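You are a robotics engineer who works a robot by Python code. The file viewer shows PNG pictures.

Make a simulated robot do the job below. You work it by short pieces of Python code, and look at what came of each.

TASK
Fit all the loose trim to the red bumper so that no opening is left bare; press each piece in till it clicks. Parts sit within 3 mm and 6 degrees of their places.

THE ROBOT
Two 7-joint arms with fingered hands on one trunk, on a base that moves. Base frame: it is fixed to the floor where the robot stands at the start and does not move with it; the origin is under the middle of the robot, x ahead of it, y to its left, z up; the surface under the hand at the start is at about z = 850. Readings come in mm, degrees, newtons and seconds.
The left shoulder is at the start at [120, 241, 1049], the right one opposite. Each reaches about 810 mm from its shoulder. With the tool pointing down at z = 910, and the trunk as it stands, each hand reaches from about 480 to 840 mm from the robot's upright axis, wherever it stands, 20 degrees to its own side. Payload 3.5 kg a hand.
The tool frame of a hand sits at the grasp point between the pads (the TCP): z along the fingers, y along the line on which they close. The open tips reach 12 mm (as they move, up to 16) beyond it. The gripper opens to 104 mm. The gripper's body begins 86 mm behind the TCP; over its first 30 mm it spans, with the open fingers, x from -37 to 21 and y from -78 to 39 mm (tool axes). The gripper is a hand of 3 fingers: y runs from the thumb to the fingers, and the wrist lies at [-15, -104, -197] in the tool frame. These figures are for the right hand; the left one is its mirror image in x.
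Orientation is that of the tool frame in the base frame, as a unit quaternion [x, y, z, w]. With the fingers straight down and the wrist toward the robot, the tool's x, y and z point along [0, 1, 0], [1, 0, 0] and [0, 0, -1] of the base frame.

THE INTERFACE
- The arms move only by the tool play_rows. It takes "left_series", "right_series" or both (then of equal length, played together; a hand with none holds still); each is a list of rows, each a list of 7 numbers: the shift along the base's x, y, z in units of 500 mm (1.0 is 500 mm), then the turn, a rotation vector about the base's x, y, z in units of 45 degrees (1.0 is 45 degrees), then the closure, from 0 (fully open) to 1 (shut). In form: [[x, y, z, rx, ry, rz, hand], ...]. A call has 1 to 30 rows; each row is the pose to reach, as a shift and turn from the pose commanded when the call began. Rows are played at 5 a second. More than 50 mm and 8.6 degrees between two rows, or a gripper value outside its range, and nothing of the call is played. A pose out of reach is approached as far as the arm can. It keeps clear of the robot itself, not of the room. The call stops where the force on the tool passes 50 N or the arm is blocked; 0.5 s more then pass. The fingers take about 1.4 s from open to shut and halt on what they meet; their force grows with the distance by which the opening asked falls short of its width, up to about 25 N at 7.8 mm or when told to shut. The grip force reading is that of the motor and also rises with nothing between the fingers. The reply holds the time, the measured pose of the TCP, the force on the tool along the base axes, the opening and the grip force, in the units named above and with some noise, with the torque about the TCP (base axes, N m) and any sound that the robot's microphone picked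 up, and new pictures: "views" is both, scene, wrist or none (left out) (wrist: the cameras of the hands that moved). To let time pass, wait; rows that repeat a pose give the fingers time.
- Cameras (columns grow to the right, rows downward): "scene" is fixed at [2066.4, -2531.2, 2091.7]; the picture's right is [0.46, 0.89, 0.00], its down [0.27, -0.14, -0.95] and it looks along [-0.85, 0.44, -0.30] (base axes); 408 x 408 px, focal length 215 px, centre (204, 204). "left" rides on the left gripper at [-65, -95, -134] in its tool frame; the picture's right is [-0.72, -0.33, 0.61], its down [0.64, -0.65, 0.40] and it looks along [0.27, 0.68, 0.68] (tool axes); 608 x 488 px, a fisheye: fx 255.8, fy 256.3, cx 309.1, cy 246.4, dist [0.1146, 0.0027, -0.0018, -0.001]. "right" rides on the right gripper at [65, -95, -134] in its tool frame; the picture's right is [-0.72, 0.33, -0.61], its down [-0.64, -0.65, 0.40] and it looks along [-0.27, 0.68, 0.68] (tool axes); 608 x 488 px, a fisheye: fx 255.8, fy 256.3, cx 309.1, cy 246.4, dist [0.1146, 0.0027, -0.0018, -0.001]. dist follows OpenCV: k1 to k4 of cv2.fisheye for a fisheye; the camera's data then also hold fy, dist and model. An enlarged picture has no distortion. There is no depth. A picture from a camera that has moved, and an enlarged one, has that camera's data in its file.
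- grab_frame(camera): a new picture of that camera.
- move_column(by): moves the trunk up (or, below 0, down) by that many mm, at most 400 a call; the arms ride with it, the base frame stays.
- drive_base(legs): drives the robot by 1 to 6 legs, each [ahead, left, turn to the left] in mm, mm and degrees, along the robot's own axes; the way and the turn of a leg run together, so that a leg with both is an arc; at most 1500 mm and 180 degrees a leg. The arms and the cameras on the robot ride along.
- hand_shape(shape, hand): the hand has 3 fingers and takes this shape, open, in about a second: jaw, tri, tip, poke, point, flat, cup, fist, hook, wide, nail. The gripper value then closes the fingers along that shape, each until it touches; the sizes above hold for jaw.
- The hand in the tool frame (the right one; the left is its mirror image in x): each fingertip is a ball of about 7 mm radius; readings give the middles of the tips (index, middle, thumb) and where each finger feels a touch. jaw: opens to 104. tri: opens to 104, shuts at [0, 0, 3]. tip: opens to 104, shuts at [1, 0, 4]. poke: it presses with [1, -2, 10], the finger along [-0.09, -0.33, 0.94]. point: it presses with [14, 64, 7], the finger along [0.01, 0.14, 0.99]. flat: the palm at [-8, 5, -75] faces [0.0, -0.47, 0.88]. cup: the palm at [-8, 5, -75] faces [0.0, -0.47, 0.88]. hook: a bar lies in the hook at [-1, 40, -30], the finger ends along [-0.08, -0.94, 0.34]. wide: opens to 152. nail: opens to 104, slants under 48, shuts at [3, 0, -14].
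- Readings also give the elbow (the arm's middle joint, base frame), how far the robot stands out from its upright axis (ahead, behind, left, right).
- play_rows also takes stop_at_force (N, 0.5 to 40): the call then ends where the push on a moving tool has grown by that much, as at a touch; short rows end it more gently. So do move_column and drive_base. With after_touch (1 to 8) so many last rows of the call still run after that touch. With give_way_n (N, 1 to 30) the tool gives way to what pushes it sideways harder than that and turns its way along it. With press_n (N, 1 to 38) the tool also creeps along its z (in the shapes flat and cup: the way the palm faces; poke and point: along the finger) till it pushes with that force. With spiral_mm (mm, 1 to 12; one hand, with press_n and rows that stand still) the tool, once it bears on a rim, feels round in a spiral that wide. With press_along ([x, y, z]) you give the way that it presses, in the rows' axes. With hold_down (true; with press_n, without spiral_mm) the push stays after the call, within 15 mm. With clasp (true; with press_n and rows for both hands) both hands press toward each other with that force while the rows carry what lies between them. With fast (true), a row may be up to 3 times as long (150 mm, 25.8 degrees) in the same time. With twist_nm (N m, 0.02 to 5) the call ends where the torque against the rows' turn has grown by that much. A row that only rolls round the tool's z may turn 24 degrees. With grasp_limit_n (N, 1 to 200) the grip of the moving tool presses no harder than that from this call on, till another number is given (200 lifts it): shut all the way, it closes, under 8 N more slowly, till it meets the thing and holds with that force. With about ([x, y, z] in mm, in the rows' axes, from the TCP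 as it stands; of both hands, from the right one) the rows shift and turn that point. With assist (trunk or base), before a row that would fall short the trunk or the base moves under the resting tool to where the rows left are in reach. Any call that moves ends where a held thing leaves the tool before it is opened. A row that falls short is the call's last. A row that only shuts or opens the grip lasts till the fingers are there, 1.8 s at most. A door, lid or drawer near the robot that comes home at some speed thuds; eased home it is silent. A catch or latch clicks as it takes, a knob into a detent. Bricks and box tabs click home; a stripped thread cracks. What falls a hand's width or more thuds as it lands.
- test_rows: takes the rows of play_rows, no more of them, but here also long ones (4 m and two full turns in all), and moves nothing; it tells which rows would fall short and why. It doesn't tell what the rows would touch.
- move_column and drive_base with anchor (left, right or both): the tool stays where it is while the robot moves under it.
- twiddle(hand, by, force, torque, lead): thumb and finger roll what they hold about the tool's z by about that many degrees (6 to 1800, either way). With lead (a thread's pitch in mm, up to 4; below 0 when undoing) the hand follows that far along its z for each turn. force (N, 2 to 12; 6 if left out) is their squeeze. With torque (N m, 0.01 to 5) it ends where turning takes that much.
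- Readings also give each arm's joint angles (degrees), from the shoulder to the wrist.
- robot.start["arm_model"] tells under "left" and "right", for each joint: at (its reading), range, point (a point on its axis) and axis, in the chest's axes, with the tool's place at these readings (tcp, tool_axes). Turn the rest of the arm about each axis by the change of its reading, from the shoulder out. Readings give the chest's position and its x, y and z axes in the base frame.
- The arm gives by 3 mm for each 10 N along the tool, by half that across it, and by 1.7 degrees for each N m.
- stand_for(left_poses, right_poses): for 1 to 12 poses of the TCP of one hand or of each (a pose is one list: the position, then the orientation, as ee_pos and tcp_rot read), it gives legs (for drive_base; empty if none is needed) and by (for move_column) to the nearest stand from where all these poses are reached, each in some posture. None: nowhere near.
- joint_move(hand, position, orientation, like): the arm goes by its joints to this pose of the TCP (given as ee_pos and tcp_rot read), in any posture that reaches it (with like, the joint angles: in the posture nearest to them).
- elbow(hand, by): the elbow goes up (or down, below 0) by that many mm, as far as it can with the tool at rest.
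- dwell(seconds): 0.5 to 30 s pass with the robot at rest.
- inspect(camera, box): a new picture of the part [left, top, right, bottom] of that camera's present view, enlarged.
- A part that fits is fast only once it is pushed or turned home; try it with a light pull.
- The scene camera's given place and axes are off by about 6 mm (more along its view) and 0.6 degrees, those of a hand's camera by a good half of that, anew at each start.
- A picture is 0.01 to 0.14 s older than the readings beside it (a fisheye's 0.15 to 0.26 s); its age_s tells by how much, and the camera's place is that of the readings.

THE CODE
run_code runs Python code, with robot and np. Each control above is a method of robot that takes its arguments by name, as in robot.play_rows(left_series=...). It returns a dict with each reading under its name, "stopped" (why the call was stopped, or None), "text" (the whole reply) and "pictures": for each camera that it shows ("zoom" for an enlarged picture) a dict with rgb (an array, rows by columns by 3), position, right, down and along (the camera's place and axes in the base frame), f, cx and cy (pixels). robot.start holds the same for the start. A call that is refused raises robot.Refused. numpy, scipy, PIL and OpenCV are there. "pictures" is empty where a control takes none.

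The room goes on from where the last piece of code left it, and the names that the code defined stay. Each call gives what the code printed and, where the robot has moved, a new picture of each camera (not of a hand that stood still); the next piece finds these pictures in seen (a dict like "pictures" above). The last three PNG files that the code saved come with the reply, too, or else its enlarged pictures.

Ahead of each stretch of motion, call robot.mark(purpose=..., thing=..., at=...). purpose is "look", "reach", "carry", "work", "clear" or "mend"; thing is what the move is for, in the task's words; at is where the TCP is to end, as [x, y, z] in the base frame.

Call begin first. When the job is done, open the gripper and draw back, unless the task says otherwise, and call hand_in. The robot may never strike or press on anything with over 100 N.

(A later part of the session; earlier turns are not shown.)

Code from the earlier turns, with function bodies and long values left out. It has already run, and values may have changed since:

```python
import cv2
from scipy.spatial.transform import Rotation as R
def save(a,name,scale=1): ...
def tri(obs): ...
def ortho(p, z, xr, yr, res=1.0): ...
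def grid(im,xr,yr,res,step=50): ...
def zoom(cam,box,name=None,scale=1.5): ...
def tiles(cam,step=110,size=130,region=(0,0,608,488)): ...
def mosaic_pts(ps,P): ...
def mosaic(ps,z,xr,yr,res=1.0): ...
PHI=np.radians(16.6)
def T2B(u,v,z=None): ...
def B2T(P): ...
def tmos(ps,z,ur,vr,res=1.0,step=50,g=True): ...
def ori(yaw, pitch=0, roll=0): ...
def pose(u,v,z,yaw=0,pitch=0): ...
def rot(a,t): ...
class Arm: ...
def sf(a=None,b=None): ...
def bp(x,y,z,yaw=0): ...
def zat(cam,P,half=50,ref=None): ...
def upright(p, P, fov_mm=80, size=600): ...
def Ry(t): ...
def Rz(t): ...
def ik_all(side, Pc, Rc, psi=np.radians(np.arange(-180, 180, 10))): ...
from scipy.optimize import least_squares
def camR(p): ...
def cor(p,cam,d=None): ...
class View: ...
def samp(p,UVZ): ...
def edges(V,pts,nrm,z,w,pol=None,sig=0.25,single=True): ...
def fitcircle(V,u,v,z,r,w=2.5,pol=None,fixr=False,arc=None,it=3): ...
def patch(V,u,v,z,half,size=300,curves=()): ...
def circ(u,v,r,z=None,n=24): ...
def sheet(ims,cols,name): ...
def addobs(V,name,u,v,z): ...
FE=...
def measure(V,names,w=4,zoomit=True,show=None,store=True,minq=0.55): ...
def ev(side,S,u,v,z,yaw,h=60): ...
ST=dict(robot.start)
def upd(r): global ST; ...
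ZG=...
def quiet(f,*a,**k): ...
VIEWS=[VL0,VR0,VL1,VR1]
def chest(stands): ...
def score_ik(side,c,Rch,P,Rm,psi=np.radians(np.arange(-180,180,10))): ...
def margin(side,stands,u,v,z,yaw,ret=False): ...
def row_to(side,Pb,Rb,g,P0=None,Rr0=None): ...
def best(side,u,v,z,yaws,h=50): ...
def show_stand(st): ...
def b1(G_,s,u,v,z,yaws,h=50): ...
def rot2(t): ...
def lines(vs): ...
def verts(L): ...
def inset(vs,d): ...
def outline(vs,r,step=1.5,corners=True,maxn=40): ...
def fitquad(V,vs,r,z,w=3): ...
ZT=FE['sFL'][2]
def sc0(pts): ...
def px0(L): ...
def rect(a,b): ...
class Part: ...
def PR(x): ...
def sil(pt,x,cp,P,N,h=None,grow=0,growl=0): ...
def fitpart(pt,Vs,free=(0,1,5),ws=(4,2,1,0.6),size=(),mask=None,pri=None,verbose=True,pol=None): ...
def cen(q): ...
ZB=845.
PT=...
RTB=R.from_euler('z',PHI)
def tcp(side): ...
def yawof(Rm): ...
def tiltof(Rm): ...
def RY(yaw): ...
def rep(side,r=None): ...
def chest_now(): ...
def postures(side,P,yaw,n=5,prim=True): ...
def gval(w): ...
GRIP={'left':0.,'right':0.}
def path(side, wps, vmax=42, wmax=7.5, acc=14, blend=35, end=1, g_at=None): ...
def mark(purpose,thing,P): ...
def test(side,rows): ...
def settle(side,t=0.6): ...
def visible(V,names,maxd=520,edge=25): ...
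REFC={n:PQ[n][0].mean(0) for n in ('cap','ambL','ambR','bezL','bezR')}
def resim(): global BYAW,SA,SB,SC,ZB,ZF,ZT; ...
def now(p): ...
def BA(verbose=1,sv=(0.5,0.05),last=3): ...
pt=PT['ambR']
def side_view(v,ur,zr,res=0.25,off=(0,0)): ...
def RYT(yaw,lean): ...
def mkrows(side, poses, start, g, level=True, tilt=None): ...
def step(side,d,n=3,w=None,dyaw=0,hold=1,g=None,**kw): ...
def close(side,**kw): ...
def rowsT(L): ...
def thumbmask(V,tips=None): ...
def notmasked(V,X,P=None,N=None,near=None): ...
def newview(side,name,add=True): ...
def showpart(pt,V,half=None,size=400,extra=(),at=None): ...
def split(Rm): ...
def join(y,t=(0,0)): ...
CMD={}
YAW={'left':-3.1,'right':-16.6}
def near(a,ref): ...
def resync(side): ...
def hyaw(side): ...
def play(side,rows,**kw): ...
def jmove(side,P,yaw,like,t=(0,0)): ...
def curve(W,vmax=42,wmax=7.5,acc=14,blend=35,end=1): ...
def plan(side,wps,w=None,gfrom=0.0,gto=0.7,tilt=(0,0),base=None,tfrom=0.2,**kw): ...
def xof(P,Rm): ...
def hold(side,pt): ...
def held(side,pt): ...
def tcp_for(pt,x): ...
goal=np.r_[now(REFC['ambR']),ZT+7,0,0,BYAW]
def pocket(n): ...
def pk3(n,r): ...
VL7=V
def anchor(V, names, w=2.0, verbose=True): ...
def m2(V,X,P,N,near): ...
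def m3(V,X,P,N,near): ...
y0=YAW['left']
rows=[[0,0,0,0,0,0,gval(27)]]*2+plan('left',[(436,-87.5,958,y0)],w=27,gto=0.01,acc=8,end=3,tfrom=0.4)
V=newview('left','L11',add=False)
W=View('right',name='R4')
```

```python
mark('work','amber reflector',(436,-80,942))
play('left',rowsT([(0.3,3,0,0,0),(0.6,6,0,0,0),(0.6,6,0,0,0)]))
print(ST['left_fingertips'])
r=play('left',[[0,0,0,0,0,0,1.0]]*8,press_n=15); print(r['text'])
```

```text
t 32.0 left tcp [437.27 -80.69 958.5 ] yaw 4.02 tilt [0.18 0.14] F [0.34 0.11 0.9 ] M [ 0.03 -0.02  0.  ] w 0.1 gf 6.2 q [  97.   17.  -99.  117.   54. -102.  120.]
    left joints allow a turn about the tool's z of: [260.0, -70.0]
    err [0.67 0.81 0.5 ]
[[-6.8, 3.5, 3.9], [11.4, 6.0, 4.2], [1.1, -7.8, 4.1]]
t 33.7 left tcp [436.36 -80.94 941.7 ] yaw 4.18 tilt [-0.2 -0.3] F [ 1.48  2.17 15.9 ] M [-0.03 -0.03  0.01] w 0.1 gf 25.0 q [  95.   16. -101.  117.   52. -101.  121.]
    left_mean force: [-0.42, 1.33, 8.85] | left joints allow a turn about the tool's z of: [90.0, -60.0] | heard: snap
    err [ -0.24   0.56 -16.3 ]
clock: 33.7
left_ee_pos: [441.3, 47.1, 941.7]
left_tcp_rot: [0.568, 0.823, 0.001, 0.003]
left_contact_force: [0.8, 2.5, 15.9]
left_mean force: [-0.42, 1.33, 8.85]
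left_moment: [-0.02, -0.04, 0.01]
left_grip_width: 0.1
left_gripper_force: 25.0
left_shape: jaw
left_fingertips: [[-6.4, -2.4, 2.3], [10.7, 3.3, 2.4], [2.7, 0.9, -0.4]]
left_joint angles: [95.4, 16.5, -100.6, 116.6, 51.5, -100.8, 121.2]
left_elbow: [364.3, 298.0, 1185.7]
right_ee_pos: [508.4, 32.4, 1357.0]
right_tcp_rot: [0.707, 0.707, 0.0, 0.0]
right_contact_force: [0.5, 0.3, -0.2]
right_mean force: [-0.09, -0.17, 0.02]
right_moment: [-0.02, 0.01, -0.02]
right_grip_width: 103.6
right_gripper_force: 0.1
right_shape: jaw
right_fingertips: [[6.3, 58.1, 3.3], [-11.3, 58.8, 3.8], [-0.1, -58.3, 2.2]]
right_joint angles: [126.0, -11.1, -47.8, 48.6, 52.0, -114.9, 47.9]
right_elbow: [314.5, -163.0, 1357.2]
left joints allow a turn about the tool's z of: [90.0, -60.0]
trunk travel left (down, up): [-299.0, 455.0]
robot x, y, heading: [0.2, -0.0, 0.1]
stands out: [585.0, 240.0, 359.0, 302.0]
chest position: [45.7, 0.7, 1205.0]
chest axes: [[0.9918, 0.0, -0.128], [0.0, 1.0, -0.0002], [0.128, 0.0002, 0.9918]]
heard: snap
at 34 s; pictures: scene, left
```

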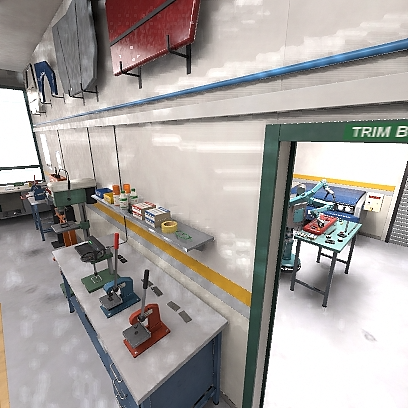

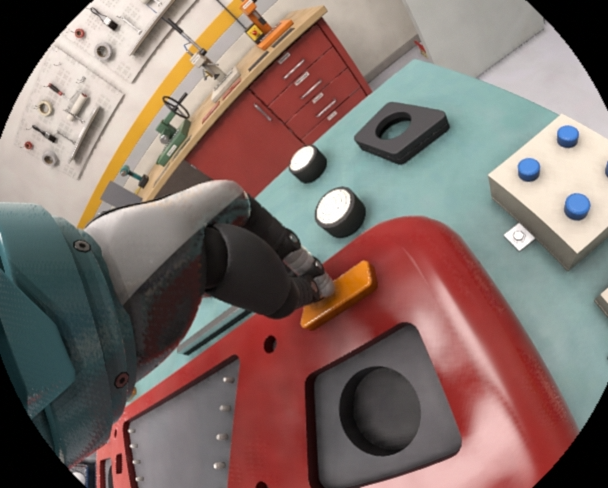

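```python
settle('left',0.5)
V=newview('left','L12',add=False); anchor(V,['sNR','lR','lens2']); V.zoom((goal[0],goal[1],ZT+10),50)
def mtop(V,X,P,N,near): return notmasked(V,X)&(~near)&(X[:,2]>ZT+3)
pt.x=np.r_[now(REFC['ambR']),ZF,0,0,BYAW]; fitpart(pt,[V],free=(2,3),ws=(2,1,.6),mask=mtop); print(ZF)
save(showpart(pt,V,size=700),'a.png')
```

```text
t 34.2 left tcp [436.27 -80.91 941.7 ] yaw 4.18 tilt [-0.2 -0.3] F [ 1.31  2.64 15.8 ] M [ 0.01 -0.02 -0.01] w 0.1 gf 24.9 q [  95.   16. -101.  117.   52. -101.  121.]
    left_mean force: [0.36, 2.4, 15.34]
anchor ['lR', 'lens2'] dv [-0.16 -0.15 -0.04  0.   -0.02 -0.02] max res 0.3
ambR [435.98 -87.4  910.11   0.95   0.     0.11] h 21.65 grow 0.00 0.00 inl 23/122 med 0.03
909.5586850021785
at 34 s; pictures: scene, a.png
```

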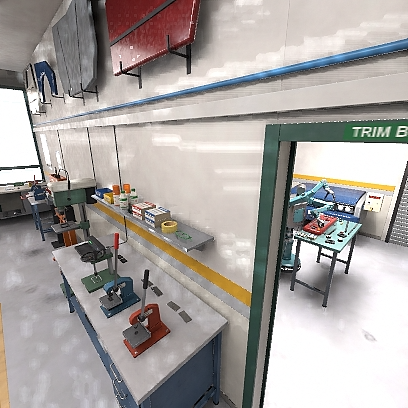

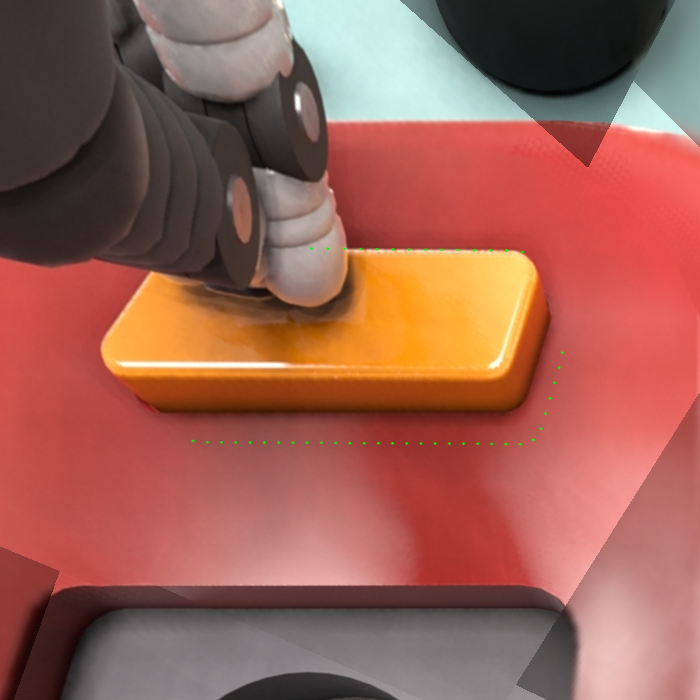

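```python
DONE=['ambR']; SEAT={'ambR':pt.x.copy()}
def go(side,wps,purpose,thing,end=3,**kw):
    rows=plan(side,wps,end=end,**kw); t=test(side,rows[:30]) 
    if t!='every row is in reach' or len(rows)>30: raise RuntimeError('%d rows: %s'%(len(rows),t))
    mark(purpose,thing,wps[-1]); return play(side,rows)
def at_tool(c,yaw,off):  # TCP xy so that point c lies at tool (x,y)=off
    return np.array(c[:2])-RY(yaw).apply([off[0],off[1],0])[:2]
pt=PT['lamp2']; pt.x[:3]=[FE['lens2'][0],FE['lens2'][1],ZB]; c=at_tool(pt.x,-60,(2,0)); P0=CMD['left'][0]
go('left',[(P0[0],P0[1],968,4),(c[0],c[1],968,-55),(c[0],c[1],908,-60)],'reach','fog lamp',w=72,gfrom=0.15,gto=0.8)
V=newview('left','L13'); print(visible(V,FE)); V.zoom((*pt.x[:2],870),50)
measure(V,['lens1','hB2','hB1'],w=3)
fitpart(pt,[V],free=(0,1),ws=(4,2,1,.6),mask=notmasked); save(showpart(pt,V,size=500),'a.png')
```

```text
t 37.5 left tcp [ 564.42 -108.89  903.2 ] yaw -60.19 tilt [ 0.37 -0.19] F [ 0.43 -0.65  0.6 ] M [ 0.   -0.03  0.  ] w 68.7 gf 0.1 q [  92.   28. -102.   86.   71.  -41.   24.]
    left_mean force: [0.23, 0.07, -0.05] | left joints allow a turn about the tool's z of: [70.0, -130.0]
    err [ 0.68 -1.07 -4.8 ]
['hB2', 'lens1', 'lens2']
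L13 lens1 [ 696.88 -103.2    22.63    0.33    0.44] d [-0.31 -0.74]
L13 hB2 [ 622.85 -228.37   24.76    0.1     0.6 ] d [-1.14 -1.92]
lamp2 [ 565.21 -104.14  849.71    0.      0.      0.  ] h 30.35 grow 0.00 0.00 inl 18/72 med 0.29
at 38 s; pictures: scene, left, a.png
```

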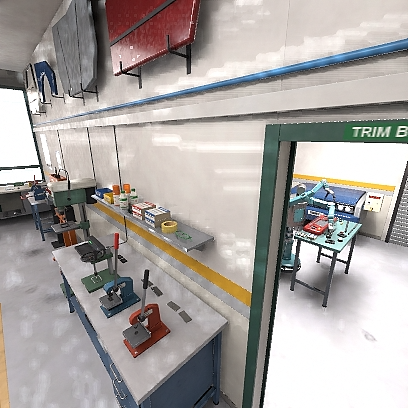

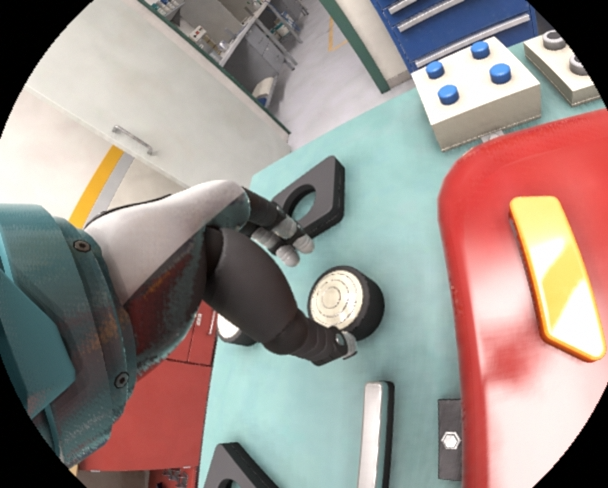

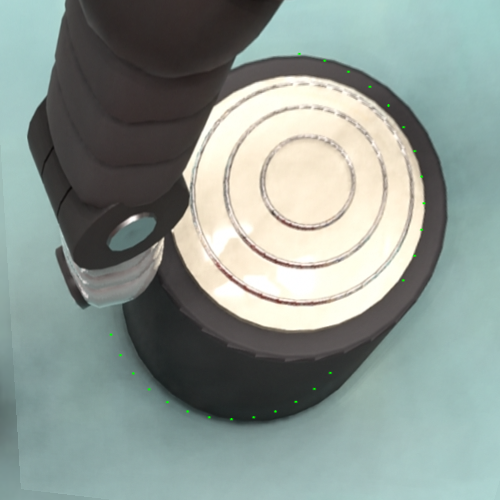

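```python
def resync(side):
    P,Rm=tcp(side); F=RTB.inv().apply(ST[side+'_contact_force']); F=F if np.linalg.norm(F)>3 else F*0
    CMD[side]=(P-F*np.array([.15,.15,.3]),Rm)
def fitcircle(V,u,v,z,r,w=2.5,pol=None,fixr=False,arc=None,it=3):
    a=np.radians(np.arange(0,360,5)) if arc is None else np.radians(np.arange(arc[0],arc[1],4)); n=np.stack([np.cos(a),np.sin(a)],-1); c=np.array([u,v],float)
    vis=notmasked(V,np.c_[c+r*n,np.full(len(n),z)])
    if vis.mean()<0.45: return u,v,r,9,0
    n=n[vis]
    for k in range(it):
        E,m=edges(V,c+r*n,n,z,w if k==0 else max(0.7,w/2**k),pol)
        ok=m>max(0.25*np.median(m),6)
        if ok.sum()<10: return u,v,r,9,0
        f=(lambda x:np.linalg.norm(E[ok]-x[:2],axis=1)-(r if fixr else x[2]))
        s=least_squares(f,np.r_[c,r],loss='cauchy',f_scale=0.6 if k==0 else 0.15); c=s.x[:2]; r=r if fixr else s.x[2]
    return c[0],c[1],r,float(np.median(np.abs(s.fun))),float(np.mean(np.abs(s.fun)<0.25)*ok.mean())
def measure(V,names,w=3,zoomit=True,show=None,store=True,minq=0.7):
    ims=[];out={}
    for n in names:
        u,v,z,r=FE[n]
        if notmasked(V,circ(u,v,r,z)).mean()<0.45: continue
        if zoomit and V.zoom((u,v,z),r+12) is None: continue
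        c=fitcircle(V,u,v,z,r,min(w,r*0.9),pol=[-.58,-.58,-.58] if n[:4]=='lens' else None); print(V.name,n,np.round(c,2),'d',np.round([c[0]-u,c[1]-v],2))
        if store and c[4]>minq and abs(c[2]-r)<0.3+0.02*r: addobs(V,n,c[0],c[1],z)
        im=patch(V,c[0],c[1],z,r+6,200,[circ(*c[:3])]); cv2.putText(im,n,(2,12),0,0.45,(0,0,255),1); ims.append(im); out[n]=c
    if show and ims: sheet(ims,6,show)
    return out
for k in ZG['top']: FE[k][3]=7.88
V.obs={}; measure(V,['lens2','hB1','se0','se1'],show='b.png'); BA()
DARK=[.58,.58,.58]
pt.x[:3]=[FE['lens2'][0],FE['lens2'][1],ZB]; fitpart(pt,[V],free=(0,1),ws=(3,1.5,.6),mask=notmasked,pol=DARK); print(FE['lens2']); save(showpart(pt,V,size=500),'a.png')
print(tcp('left')[1].inv().apply(pt.x[:3]-tcp('left')[0]))
```

```text
L13 lens2 [ 564.26 -108.15   23.12    0.04    1.  ] d [-1.21 -1.34]
L13 se0 [ 323.59 -262.81    7.06    0.05    1.  ] d [-2.77 -2.51]
L13 se1 [ 324.2  -308.93    7.08    0.08    1.  ] d [-2.73 -2.7 ]
cal [-1.12  4.32 -2.43  0.2   0.19  0.01] [ 0.3  -0.05  1.94 -0.12 -0.2  -0.22] sd [1.13 0.85 1.25 1.22 1.17 1.36]
  L7 [-0.05  0.16 -0.04 -0.01 -0.    0.  ] n 6 rms 0.02 []
  R2 [-0.07  0.03  0.05 -0.   -0.01  0.  ] n 4 rms 0.02 []
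  L13 [ 0.07  0.26  0.27 -0.02 -0.01 -0.02] n 3 rms 0.03 []
scale 0.9930 ZT 921.52 ZB 849.67 yaw 0.08
lamp2 [ 563.93 -106.41  849.67    0.      0.      0.  ] h 30.35 grow 0.00 0.00 inl 42/72 med 0.05
[563.9457106416529, -106.24078649222658, 880.6857030361394, 23]
[ 0.48 -2.18 53.54]
at 38 s; pictures: b.png, a.png
```

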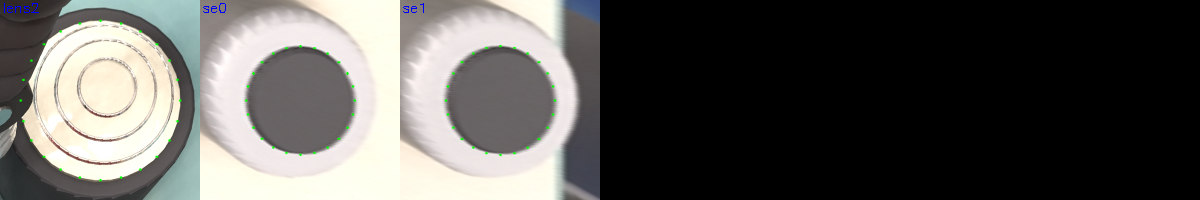

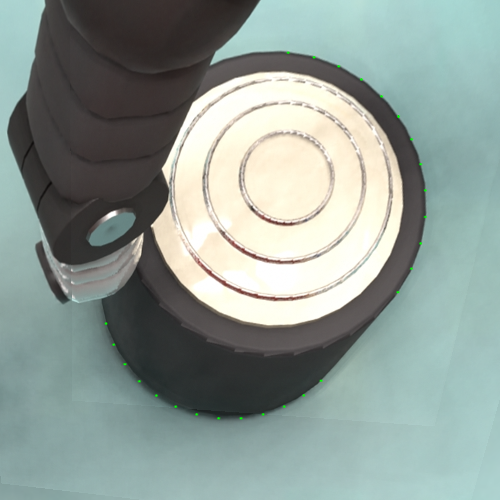

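```python
def grasp(side,pt,off,zt,w,thing,yaw=None,n=4,tilt=(0,0)):
    P,Rm=tcp(side); y=hyaw(side); yaw=y if yaw is None else yaw; c=at_tool(pt.x,yaw,off); d=np.r_[c,zt]-P
    d[:2]=(d[:2]+np.r_[c,zt][:2]-CMD[side][0][:2])/2; d[2]=(d[2]+zt-CMD[side][0][2])/2
    w0=104*(1-GRIP[side]); L=[]
    for i in range(n):
        k=(1-np.cos(np.pi*(i+1)/n))/2; kl=min(1,k*2.2); L.append((d[0]*kl,d[1]*kl,d[2]*k,(yaw-y)*kl,w0))
    e=L[-1][:4]; L+=[(*e,w0),(*e,w+4),(*e,w),(*e,w),(*e,w)]
    mark('reach',thing,np.r_[c,zt]); r=play(side,rowsT(L)); print('   tips',ST[side+'_fingertips']); return r
grasp('left',pt,(2,0),878.3,51,'fog lamp')
V=newview('left','L14',add=False); anchor(V,['se0','se1']); V.zoom((*pt.x[:2],870),50)
fitpart(pt,[V],free=(0,1),ws=(3,1.5,.6),mask=notmasked,pol=DARK); save(showpart(pt,V,size=500),'a.png'); hold('left',pt)
```

```text
t 40.7 left tcp [ 560.98 -107.44  877.1 ] yaw -60.19 tilt [ 0.38 -0.3 ] F [-0.05 -0.51  0.1 ] M [-0.01  0.01  0.02] w 50.8 gf 1.4 q [  90.   27. -104.   85.   69.  -38.   26.]
    left_mean force: [-0.01, -0.01, -0.05] | left_touch: [[-3.7, 27.4, 4.4], [9.2, 26.7, 4.0], [-0.4, -26.9, 2.6]] | left joints allow a turn about the tool's z of: [70.0, -130.0]
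    err [-1.21 -0.04 -1.2 ]
   tips [[-6.3, 32.9, 3.5], [10.8, 33.3, 3.8], [0.0, -33.5, 3.9]]
anchor ['se0'] dv [-0.35 -0.67 -0.29  0.01  0.   -0.02] max res 0.2
lamp2 [ 562.97 -108.57  849.67    0.      0.      0.  ] h 30.35 grow 0.00 0.00 inl 34/72 med 0.09
in hand [ 0.94  2.05 27.43] yaw 60.19
at 41 s; pictures: scene, left, a.png
```

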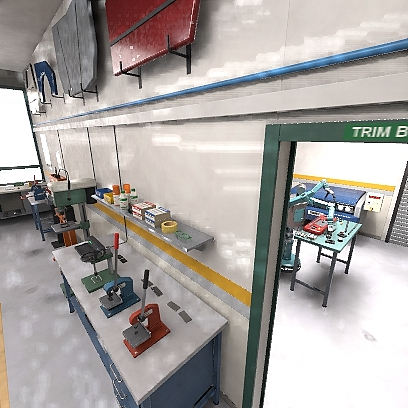

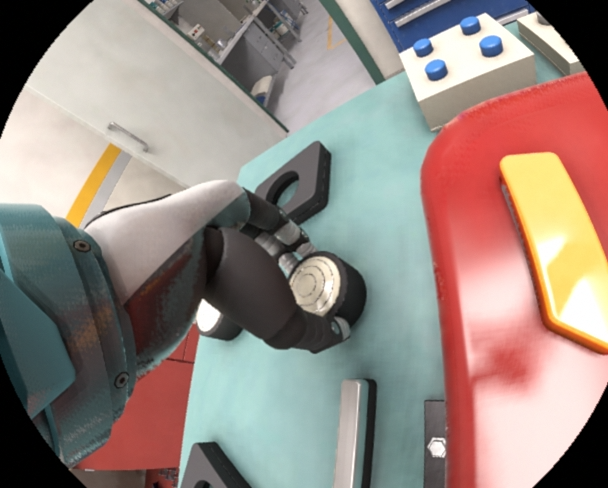

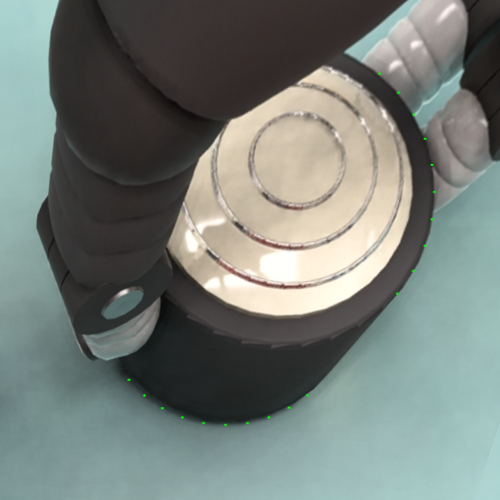

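```python
play('left',rowsT([(0,0,0,0,47)]*3)); print(ST['left_fingertips'])
for V_ in VIEWS: pass
FEold={'lens2':FE['lens2']}
goal=np.r_[FE['lR'][:2],ZF+5,0,0,pt.x[5]-10]; Pg,Rg=tcp_for(pt,goal); yg,tg=split(Rg); print(Pg,yg,tg); P0=CMD['left'][0]
if ST['left_gripper_force']>5:
    go('left',[(P0[0],P0[1],985,-60),(Pg[0],Pg[1],985,yg),(*Pg,yg)],'carry','fog lamp',tilt=tg)
    V=newview('left','L15'); print(held('left',pt),visible(V,FE)); V.zoom((*goal[:2],ZT+5),60)
    anchor(V,[n for n in ['sNR','sFR','c3','c2','se0','se2'] if n in visible(V,FE,edge=5)])
    fitpart(pt,[V],free=(0,1),ws=(3,1.5,.6),mask=lambda V,X,P,N,near:notmasked(V,X)&~near,pol=DARK)
    save(showpart(pt,V,size=700,extra=[circ(*FE['lR'][:2],28.35,ZF,60)]),'a.png')
```

```text
t 42.0 left tcp [ 560.92 -107.32  876.9 ] yaw -60.19 tilt [ 0.37 -0.19] F [-0.22 -0.04 -0.6 ] M [0. 0. 0.] w 49.4 gf 7.6 q [  90.   27. -104.   85.   69.  -38.   26.]
    left_mean force: [0.08, -0.29, 0.01] | left_touch: [[-3.4, 28.2, 3.4], [8.8, 26.4, 3.9], [-0.2, -26.8, 3.6]] | left joints allow a turn about the tool's z of: [70.0, -130.0]
    err [-1.27  0.08 -1.4 ]
[[-5.5, 31.1, 3.5], [10.8, 33.3, 3.8], [0.5, -32.1, 3.2]]
[354.62 -73.39 941.95] -70.18777083634542 [0.45 0.18]
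t 45.0 left tcp [355.03 -70.25 942.5 ] yaw -70.60 tilt [ 0.35 -0.11] F [ 0.05 -0.54 -1.6 ] M [-0.05 -0.    0.  ] w 49.0 gf 6.6 q [  96.   37. -103.  135.   49.  -57.   56.]
    left_mean force: [-0.12, -0.25, -0.93] | left_touch: [[-4.1, 28.5, 3.7], [8.9, 26.9, 4.6], [-0.6, -27.0, 2.4]] | left joints allow a turn about the tool's z of: [220.0, -110.0]
    err [0.41 3.13 0.55]
[356.65 -71.71 915.06   0.03   0.26 -10.41] ['sFR', 'sNR', 'c3', 'lR', 'hB1', 'hB2', 'lens1', 'lens2', 'se0', 'se1', 'se2', 'se3']
anchor ['sNR', 'sFR', 'c3', 'se0', 'se2'] dv [ 0.06  2.03 -0.48  0.01 -0.06 -0.21] max res 1.4
lamp2 [356.68 -68.76 915.06   0.03   0.26 -10.41] h 30.35 grow 0.00 0.00 inl 17/72 med 0.08
at 45 s; pictures: scene, left, a.png
```

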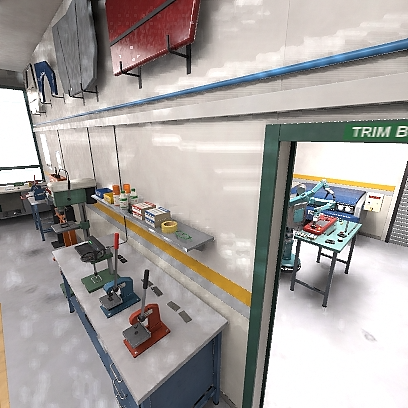

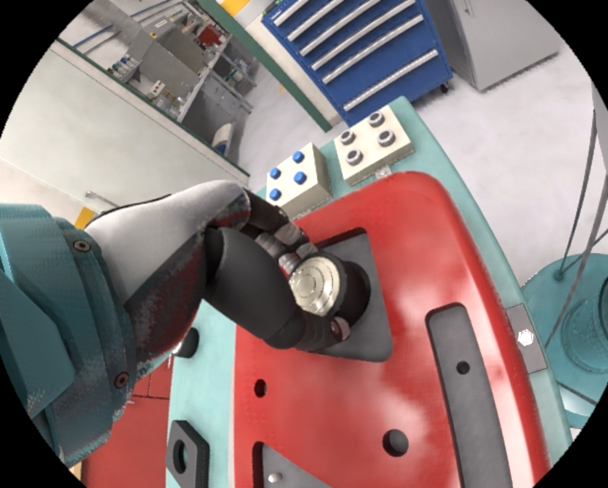

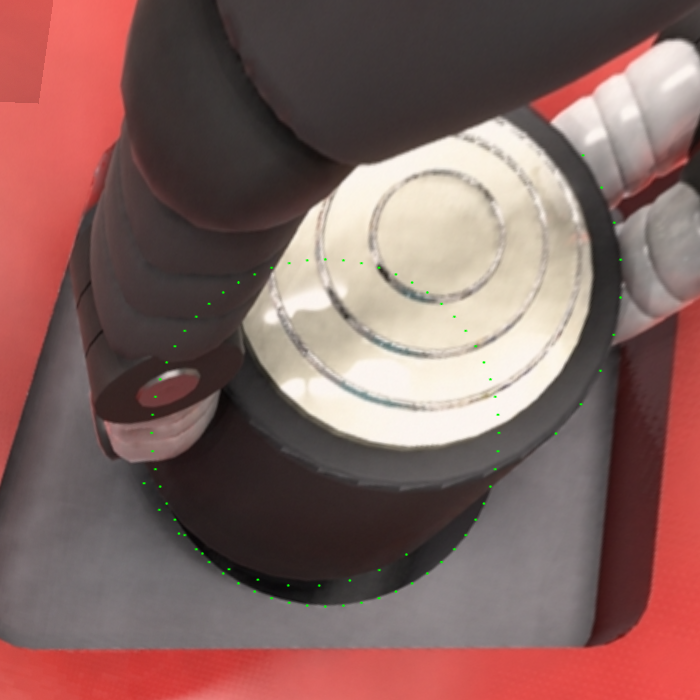

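```python
VIEWS.remove(V); settle('left',0.5)
V=newview('left','L15'); V.zoom((*goal[:2],ZT+5),60); measure(V,['sNR','sFR','c3','se0','se2','se3','hB1'],w=3.5); BA()
def lampfit(V,pt):
    top=pt.x[:3]+PR(pt.x)[:,2]*31.0; c=fitcircle(V,top[0],top[1],top[2],23.0,w=3.5,pol=[-.58]*3); print('lens',np.round(c,2),'shift',np.array(c[:2])-top[:2]); pt.x[:2]+=np.array(c[:2])-top[:2]; return c
held('left',pt); print(pt.x); lampfit(V,pt); print(pt.x,FE['lR'])
save(showpart(pt,V,size=700,extra=[circ(*FE['lR'][:2],28.35,ZF,60)]),'a.png')
```

```text
t 45.5 left tcp [355.15 -70.19 942.6 ] yaw -70.49 tilt [ 0.46 -0.1 ] F [ 0.17 -0.47 -1.8 ] M [0.   0.04 0.04] w 49.0 gf 6.1 q [  96.   37. -103.  135.   49.  -57.   56.]
    left_mean force: [-0.12, 0.22, -0.77] | left_touch: [[-4.2, 27.9, 4.1], [8.4, 26.7, 4.7], [0.3, -26.1, 2.8]]
L15 sNR [326.11  29.5    7.94   0.02   1.  ] d [-0.07 -1.7 ]
L15 sFR [434.72 -12.73   7.9    0.03   1.  ] d [ 0.45 -2.06]
L15 c3 [281.87  -4.64   3.87   0.     1.  ] d [-0.32 -1.75]
L15 se0 [ 323.51 -260.61    7.      0.03    1.  ] d [-1.36 -1.3 ]
L15 se2 [ 277.67 -260.56    7.      0.03    1.  ] d [-1.36 -1.29]
L15 se3 [ 278.12 -306.04    7.02    0.07    1.  ] d [-1.42 -1.17]
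L15 hB1 [670.35  77.08  24.8    0.12   0.88] d [ 1.09 -2.1 ]
cal [-0.65  4.78 -3.14  0.17  0.17 -0.02] [ 0.35 -0.1   1.45 -0.15 -0.22 -0.29] sd [1.1  0.75 1.21 1.18 1.07 1.32]
  R2 [-0.06  0.01  0.04 -0.   -0.01 -0.  ] n 4 rms 0.03 []
  L13 [ 0.26 -0.29  0.95  0.01 -0.02  0.04] n 3 rms 0.03 []
  L15 [ 0.14  0.85 -0.14 -0.03 -0.02 -0.07] n 7 rms 0.03 []
scale 0.9926 ZT 921.90 ZB 850.08 yaw 0.12
[356.77 -71.58 915.16   0.14   0.26 -10.3 ]
lens [356.21 -69.36  22.56   0.11   0.98] shift [-0.7  2.3]
[356.07 -69.28 915.16   0.14   0.26 -10.3 ] [355.58198112383957, -74.93488200912442, 910.0242072204672, 28.5]
at 46 s; pictures: scene, a.png
```

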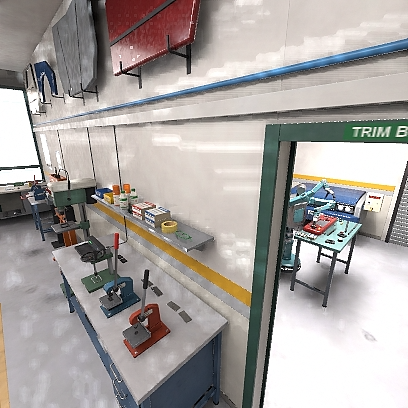

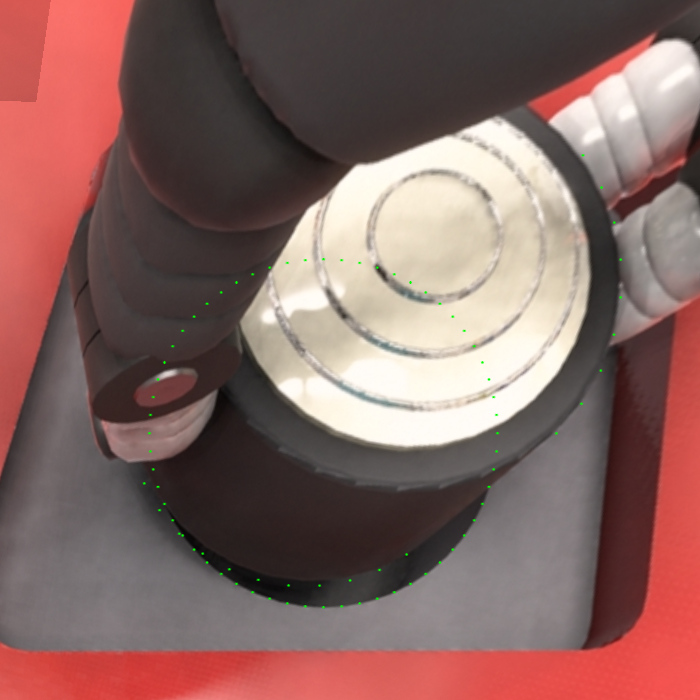

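```python
def campose(V):
    f=V.c(V.full); return B2T(f['position']),R.from_matrix(Rz(-PHI)@camR(f))
def holdc(V,pt):
    P,Rm=campose(V); pt.relc=(Rm.inv().apply(pt.x[:3]-P),Rm.inv()*R.from_matrix(PR(pt.x))); hold(V.cam,pt)
def heldc(V,pt):
    P,Rm=campose(V); pt.x=xof(P+Rm.apply(pt.relc[0]),Rm*pt.relc[1]); return pt.x
x0=pt.x.copy()
for free,pri in (((0,1),None),((0,1,2),None),((0,1,2,3,4),{3:3,4:3})):
    pt.x=x0.copy(); fitpart(pt,[V],free=free,ws=(1.5,1,.6),mask=notmasked,pri=pri)
    top=pt.x[:3]+PR(pt.x)[:,2]*30.8; print('  lens',np.round(fitcircle(V,*top,23.0,w=1.5,pol=[-.58]*3),2),top)
save(showpart(pt,V,size=700,extra=[circ(*FE['lR'][:2],28.35,ZF,60)]),'a.png')
W=View('right',name='R5'); W.own=False; W.dv=[X for X in VIEWS if X.name=='R2'][0].dv.copy(); W.zoom((356,-72,930),50); save(showpart(pt,W,size=500),'b.png')
print(pt.dia,pt.h,FE['lens1'],ZB)
```

```text
lamp2 [356.19 -68.98 915.16   0.14   0.26 -10.3 ] h 30.33 grow 0.00 0.00 inl 18/72 med 0.24
  lens [356.38 -69.47  22.6    0.09   1.  ] [356.33 -69.06 945.96]
lamp2 [358.21 -71.46 911.94   0.14   0.26 -10.3 ] h 30.33 grow 0.00 0.00 inl 36/72 med 0.06
  lens [358.64 -71.27  23.12   0.1    1.  ] [358.35 -71.54 942.74]
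lamp2 [357.89 -71.16 912.31   0.57   0.98 -10.3 ] h 30.33 grow 0.00 0.00 inl 36/72 med 0.06
  lens [358.38 -71.08  23.06   0.1    1.  ] [358.42 -71.46 943.1 ]
55.73471306474104 30.333227980400867 [694.7909327803019, -101.80984935442017, 880.9856686251279, 23] 850.0792886781717
at 46 s; pictures: a.png, b.png
```

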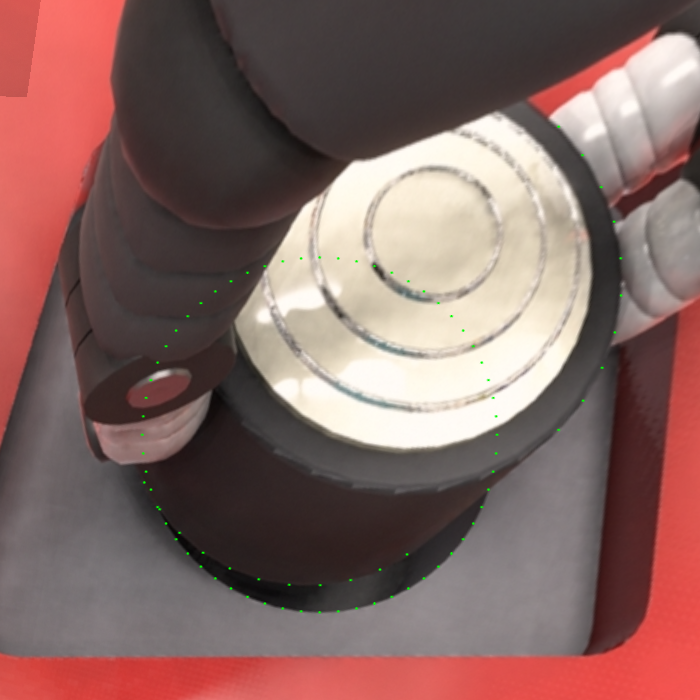

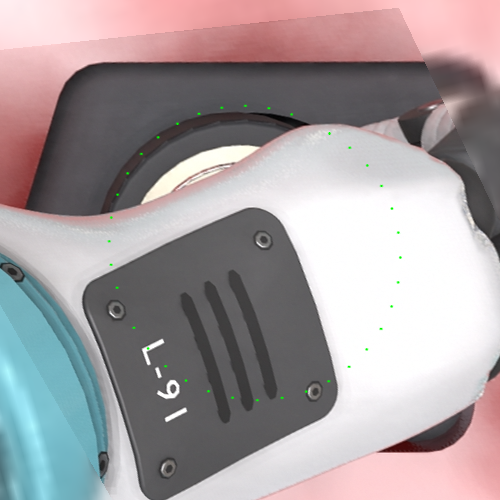

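```python
import copy
V13=[X for X in VIEWS if X.name=='L13'][0]; q_=copy.deepcopy(pt); q_.x=np.r_[FE['lens2'][:2],ZB,0,0,0]
fitpart(q_,[V13],free=(0,1,2),ws=(1.5,1,.6),mask=notmasked); print(FE['lens2'],ZB)
print(np.round(fitcircle(V13,*FE['lens2'][:3],23,w=1.5,pol=[-.58]*3),2))
q_.x=np.r_[FE['lens2'][:2],ZB,0,0,0]; fitpart(q_,[V13,VL7],free=(0,1),size=('h','grow'),ws=(1.5,1,.6),mask=notmasked)
save(showpart(q_,V13,size=600),'a.png')
```

```text
lamp2 [ 563.36 -106.38  849.61    0.      0.      0.  ] h 30.33 grow 0.00 0.00 inl 43/72 med 0.07
[563.1259793007449, -106.17760113177843, 880.9807052861, 23] 850.0792886781717
[ 563.12 -106.14   22.97    0.04    1.  ]
lamp2 [ 563.2  -106.2   850.08    0.      0.      0.  ] h 30.04 grow 0.10 0.00 inl 106/144 med 0.05
at 46 s; pictures: a.png
```

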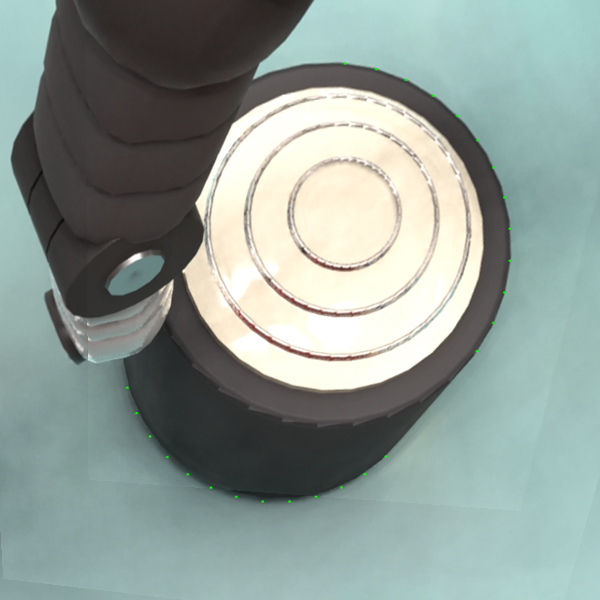

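```python
for n in ('lamp1','lamp2'): PT[n].h0=30.1/SC; PT[n].dia0=55.9/SC
resim(); pt.x=np.array([357.6,-70.9,912.8,0.3,0.6,-10.3]); holdc(V,pt); VL15=V
d=np.r_[FE['lR'][:2],ZF+1.5]-pt.x[:3]; mark('carry','fog lamp',tcp('left')[0]+d)
step('left',d,n=2,hold=4)
V=newview('left','L16',add=False); anchor(V,['sNR','sFR','c3','se0']); V.zoom((*goal[:2],ZT+5),55); print(heldc(V,pt))
fitpart(pt,[V],free=(0,1,2),ws=(1.2,.8,.5),mask=notmasked); print(FE['lR'],ZF)
save(showpart(pt,V,size=700,extra=[circ(*FE['lR'][:2],28.35,ZF,60)]),'a.png')
```

```text
scale 0.9926 ZT 921.90 ZB 850.08 yaw 0.12
in hand [ 1.94  1.7  29.8 ] yaw 60.19
t 46.8 left tcp [351.99 -75.19 939.9 ] yaw -70.49 tilt [ 0.46 -0.1 ] F [-0.01  0.32  0.3 ] M [ 0.02 -0.01 -0.01] w 49.0 gf 6.8 q [  95.   36. -103.  134.   48.  -58.   56.]
    left_mean force: [0.2, -0.08, -1.4] | left_touch: [[-4.3, 28.3, 3.7], [8.2, 27.7, 4.5], [0.2, -27.4, 2.7]] | left joints allow a turn about the tool's z of: [220.0, -110.0]
    err [-0.61  2.23 -0.64]
anchor ['sNR', 'sFR', 'c3', 'se0'] dv [-0.64  0.19 -0.89 -0.01 -0.01  0.01] max res 0.2
[355.12 -75.62 910.73   0.3    0.67 -10.29]
lamp2 [353.05 -72.95 914.23   0.3    0.67 -10.29] h 30.10 grow 0.00 0.00 inl 37/72 med 0.05
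[355.58198112383957, -74.93488200912442, 910.0242072204672, 28.5] 909.8957288288047
at 47 s; pictures: scene, left, a.png
```

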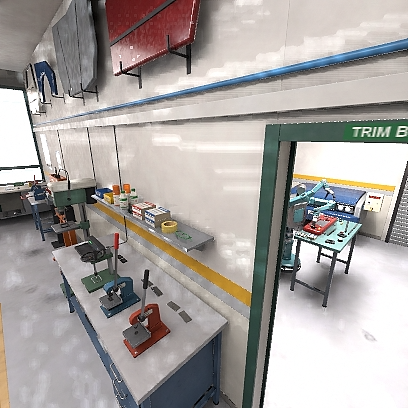

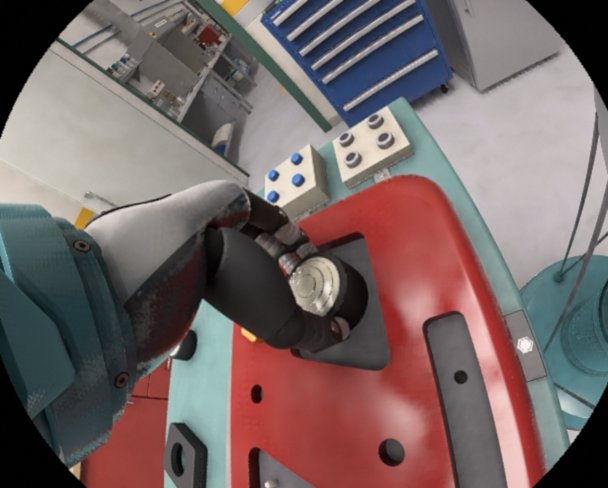

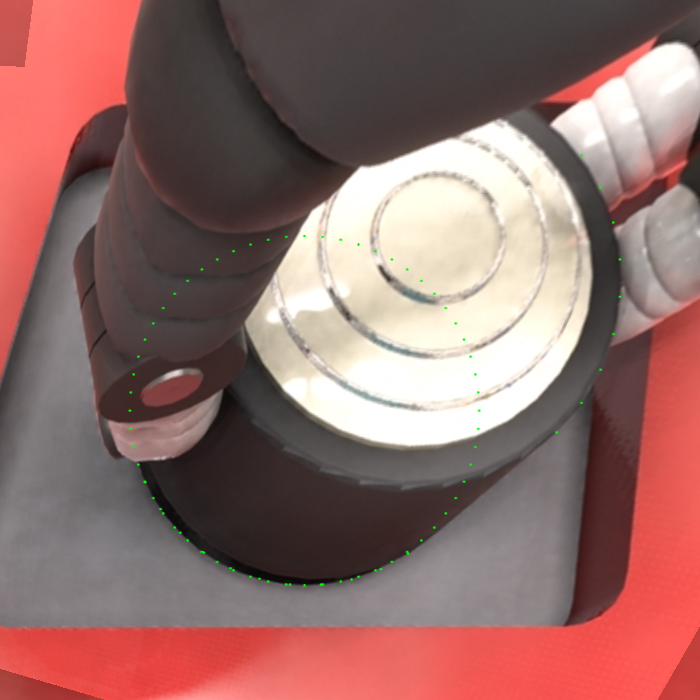

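```python
heldc(V,pt); mark('carry','fog lamp',tcp('left')[0]+[.5,.7,-6])
r=play('left',rowsT([(0.5,0.7,0,0,47),(0.5,0.7,-2,0,47),(0.5,0.7,-4,0,47),(0.5,0.7,-6,0,47)]+[(0.5,0.7,-6,0,47)]*3),stop_at_force=4)
V=newview('left','L17',add=False); anchor(V,['sNR','sFR','c3']); V.zoom((*goal[:2],ZT+5),55); print(heldc(V,pt))
save(showpart(pt,V,size=700,extra=[circ(*FE['lR'][:2],28.35,ZF,60)]),'a.png')
```

```text
t 48.4 left tcp [353.51 -76.38 933.3 ] yaw -70.49 tilt [ 0.46 -0.1 ] F [1.22 1.3  1.4 ] M [-0.02 -0.01  0.01] w 49.2 gf 7.1 q [  95.   36. -104.  134.   47.  -57.   56.]
    left_mean force: [0.63, 1.43, -0.12] | left_touch: [[-4.3, 27.9, 4.7], [8.9, 26.8, 4.3], [0.4, -27.1, 3.6]] | left joints allow a turn about the tool's z of: [220.0, -110.0]
    err [ 0.41  0.34 -1.24]
anchor ['sNR', 'sFR', 'c3'] dv [-0.51  0.33 -0.03 -0.03 -0.04 -0.03] max res 0.6
[356.4  -76.11 904.96   0.26   0.66 -10.33]
at 48 s; pictures: scene, left, a.png
```

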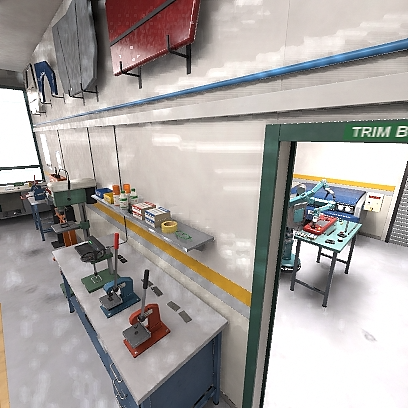

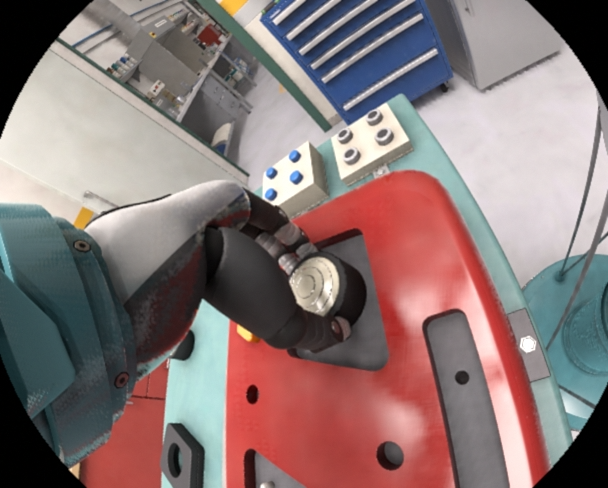

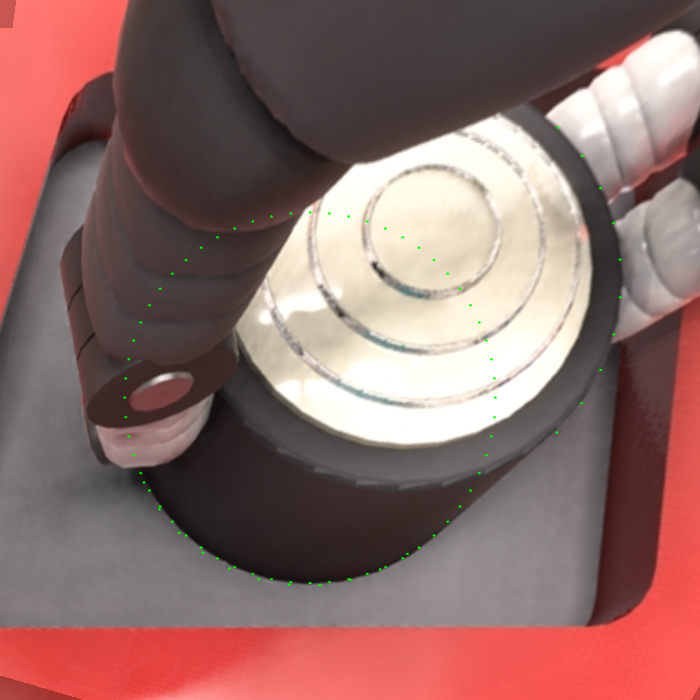

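```python
mark('work','fog lamp',(355.5,-75,945))
play('left',rowsT([(0,0,0,0,60),(0,0,0,0,60),(0.5,0.5,4,0,60),(1.2,1,9,0,60),(1.5,1.2,11,0,60),(1.5,1.2,11,0,60),(1.5,1.2,11,0,60)]))
V=newview('left','L18',add=False); anchor(V,['sNR','sFR','c3']); V.zoom((*goal[:2],ZT),55)
def lampz(V,pt,c,z0):
    best_=None
    for z in np.arange(z0-8,z0+14,2.):
        f=fitcircle(V,c[0],c[1],z+31,23.0,w=1.5,pol=[-.58]*3,fixr=True,it=2)
        if best_ is None or f[4]-np.hypot(f[0]-c[0],f[1]-c[1])*.1>best_[0]: best_=(f[4]-np.hypot(f[0]-c[0],f[1]-c[1])*.1,z,f)
    s,z,f=best_; cp=V.pos(); d=(np.array(f[:2])-cp[:2])/(cp[2]-z-31); dz=(np.array(f[:2])-c[:2])@d/(d@d); pt.x=np.r_[np.array(f[:2])-d*dz,z+dz,0,0,0]; print('lamp',pt.x,'depth under floor %.1f'%(ZF-pt.x[2]),np.round(f,2))
lampz(V,pt,np.array(FE['lR'][:2]),893); save(showpart(pt,V,size=700),'a.png')
```

```text
t 50.8 left tcp [353.76 -76.24 944.4 ] yaw -70.49 tilt [ 0.46 -0.1 ] F [-0.38  0.11  0.2 ] M [ 0.01 -0.01 -0.01] w 60.2 gf 0.1 q [  98.   36. -104.  134.   50.  -57.   57.]
    left_mean force: [0.1, 0.24, -0.13] | left joints allow a turn about the tool's z of: [220.0, -110.0]
    err [-0.84 -0.72 -1.14]
anchor ['sNR', 'sFR', 'c3'] dv [-0.47  1.03 -0.66 -0.04 -0.   -0.01] max res 0.6
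lamp [355.7  -74.78 904.75   0.     0.     0.  ] depth under floor 5.1 [355.53 -74.65  23.     0.37   0.33]
at 51 s; pictures: scene, left, a.png
```

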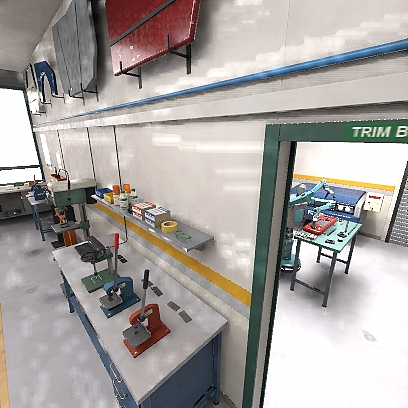

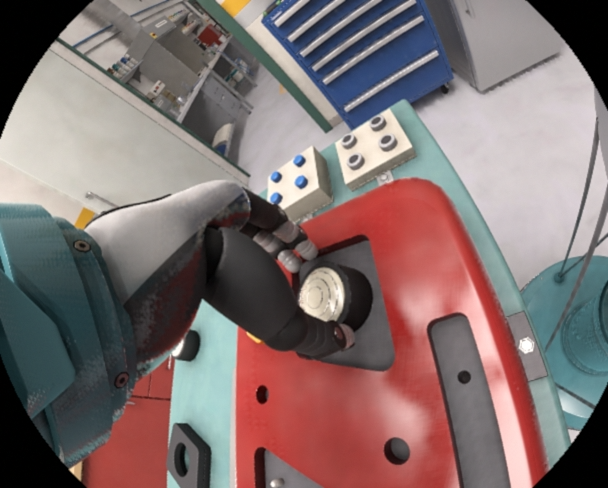

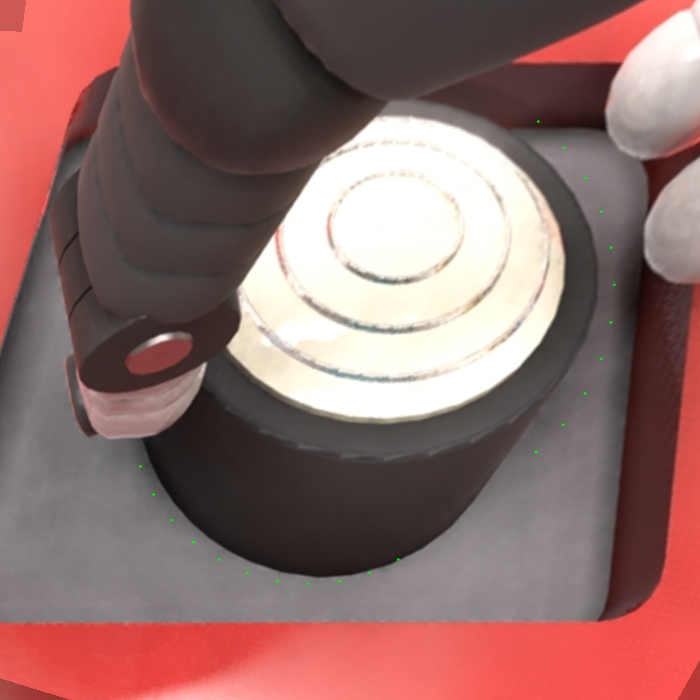

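```python
def ellipse_pose(V,x0,hz=31.0,r=23.0,pri=None):
    x=np.array(x0,float); a=np.radians(np.arange(0,360,5)); N=np.c_[np.cos(a),np.sin(a)]; cp=V.pos()
    def pts(x): return np.c_[N*r,np.full(len(a),hz)]@PR(x).T+x[:3]
    for w in (5,3,1.5,.8):
        X=pts(x); E,m=edges(V,X[:,:2],N,X[:,2],w,pol=[-.58]*3); E=np.c_[E,X[:,2]]; ok=notmasked(V,X)&(m>30)
        mm=np.cross(E-cp,np.c_[-N[:,1],N[:,0],0*a]); mm/=np.linalg.norm(mm,axis=1)[:,None]
        def f(y):
            x2=np.r_[y,0]; ax=PR(x2)[:,2]; at=x2[:3]+ax*(ZF-x2[2])/ax[2]
            return np.r_[(mm*(pts(x2)-cp)).sum(1)[ok],np.repeat((at[:2]-pri)*0.1,60)]
        s=least_squares(f,x[:5],loss='cauchy',f_scale=0.3*w); x=np.r_[s.x,0]
    print(x,'med',np.median(np.abs(s.fun[:ok.sum()])),ok.sum()); return x
pt.x=ellipse_pose(V,[355.5,-75,903,-6,6,0],pri=np.array(FE['lR'][:2]))
W=View('right',name='R5'); W.own=False; W.dv=[X for X in VIEWS if X.name=='R2'][0].dv.copy(); W.zoom((356,-72,930),50)
save(np.hstack([showpart(pt,V,size=700),showpart(pt,W,size=700)]),'a.png'); print(PR(pt.x)[:,2])
save(side_view(-75,(290,420),(890,990),res=0.15,off=(-14,-15)),'b.png')
```

```text
[354.22 -75.57 902.19  -5.2   10.18   0.  ] med 0.0406979626488706 41
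[0.18 0.09 0.98]
at 51 s; pictures: a.png, b.png
```

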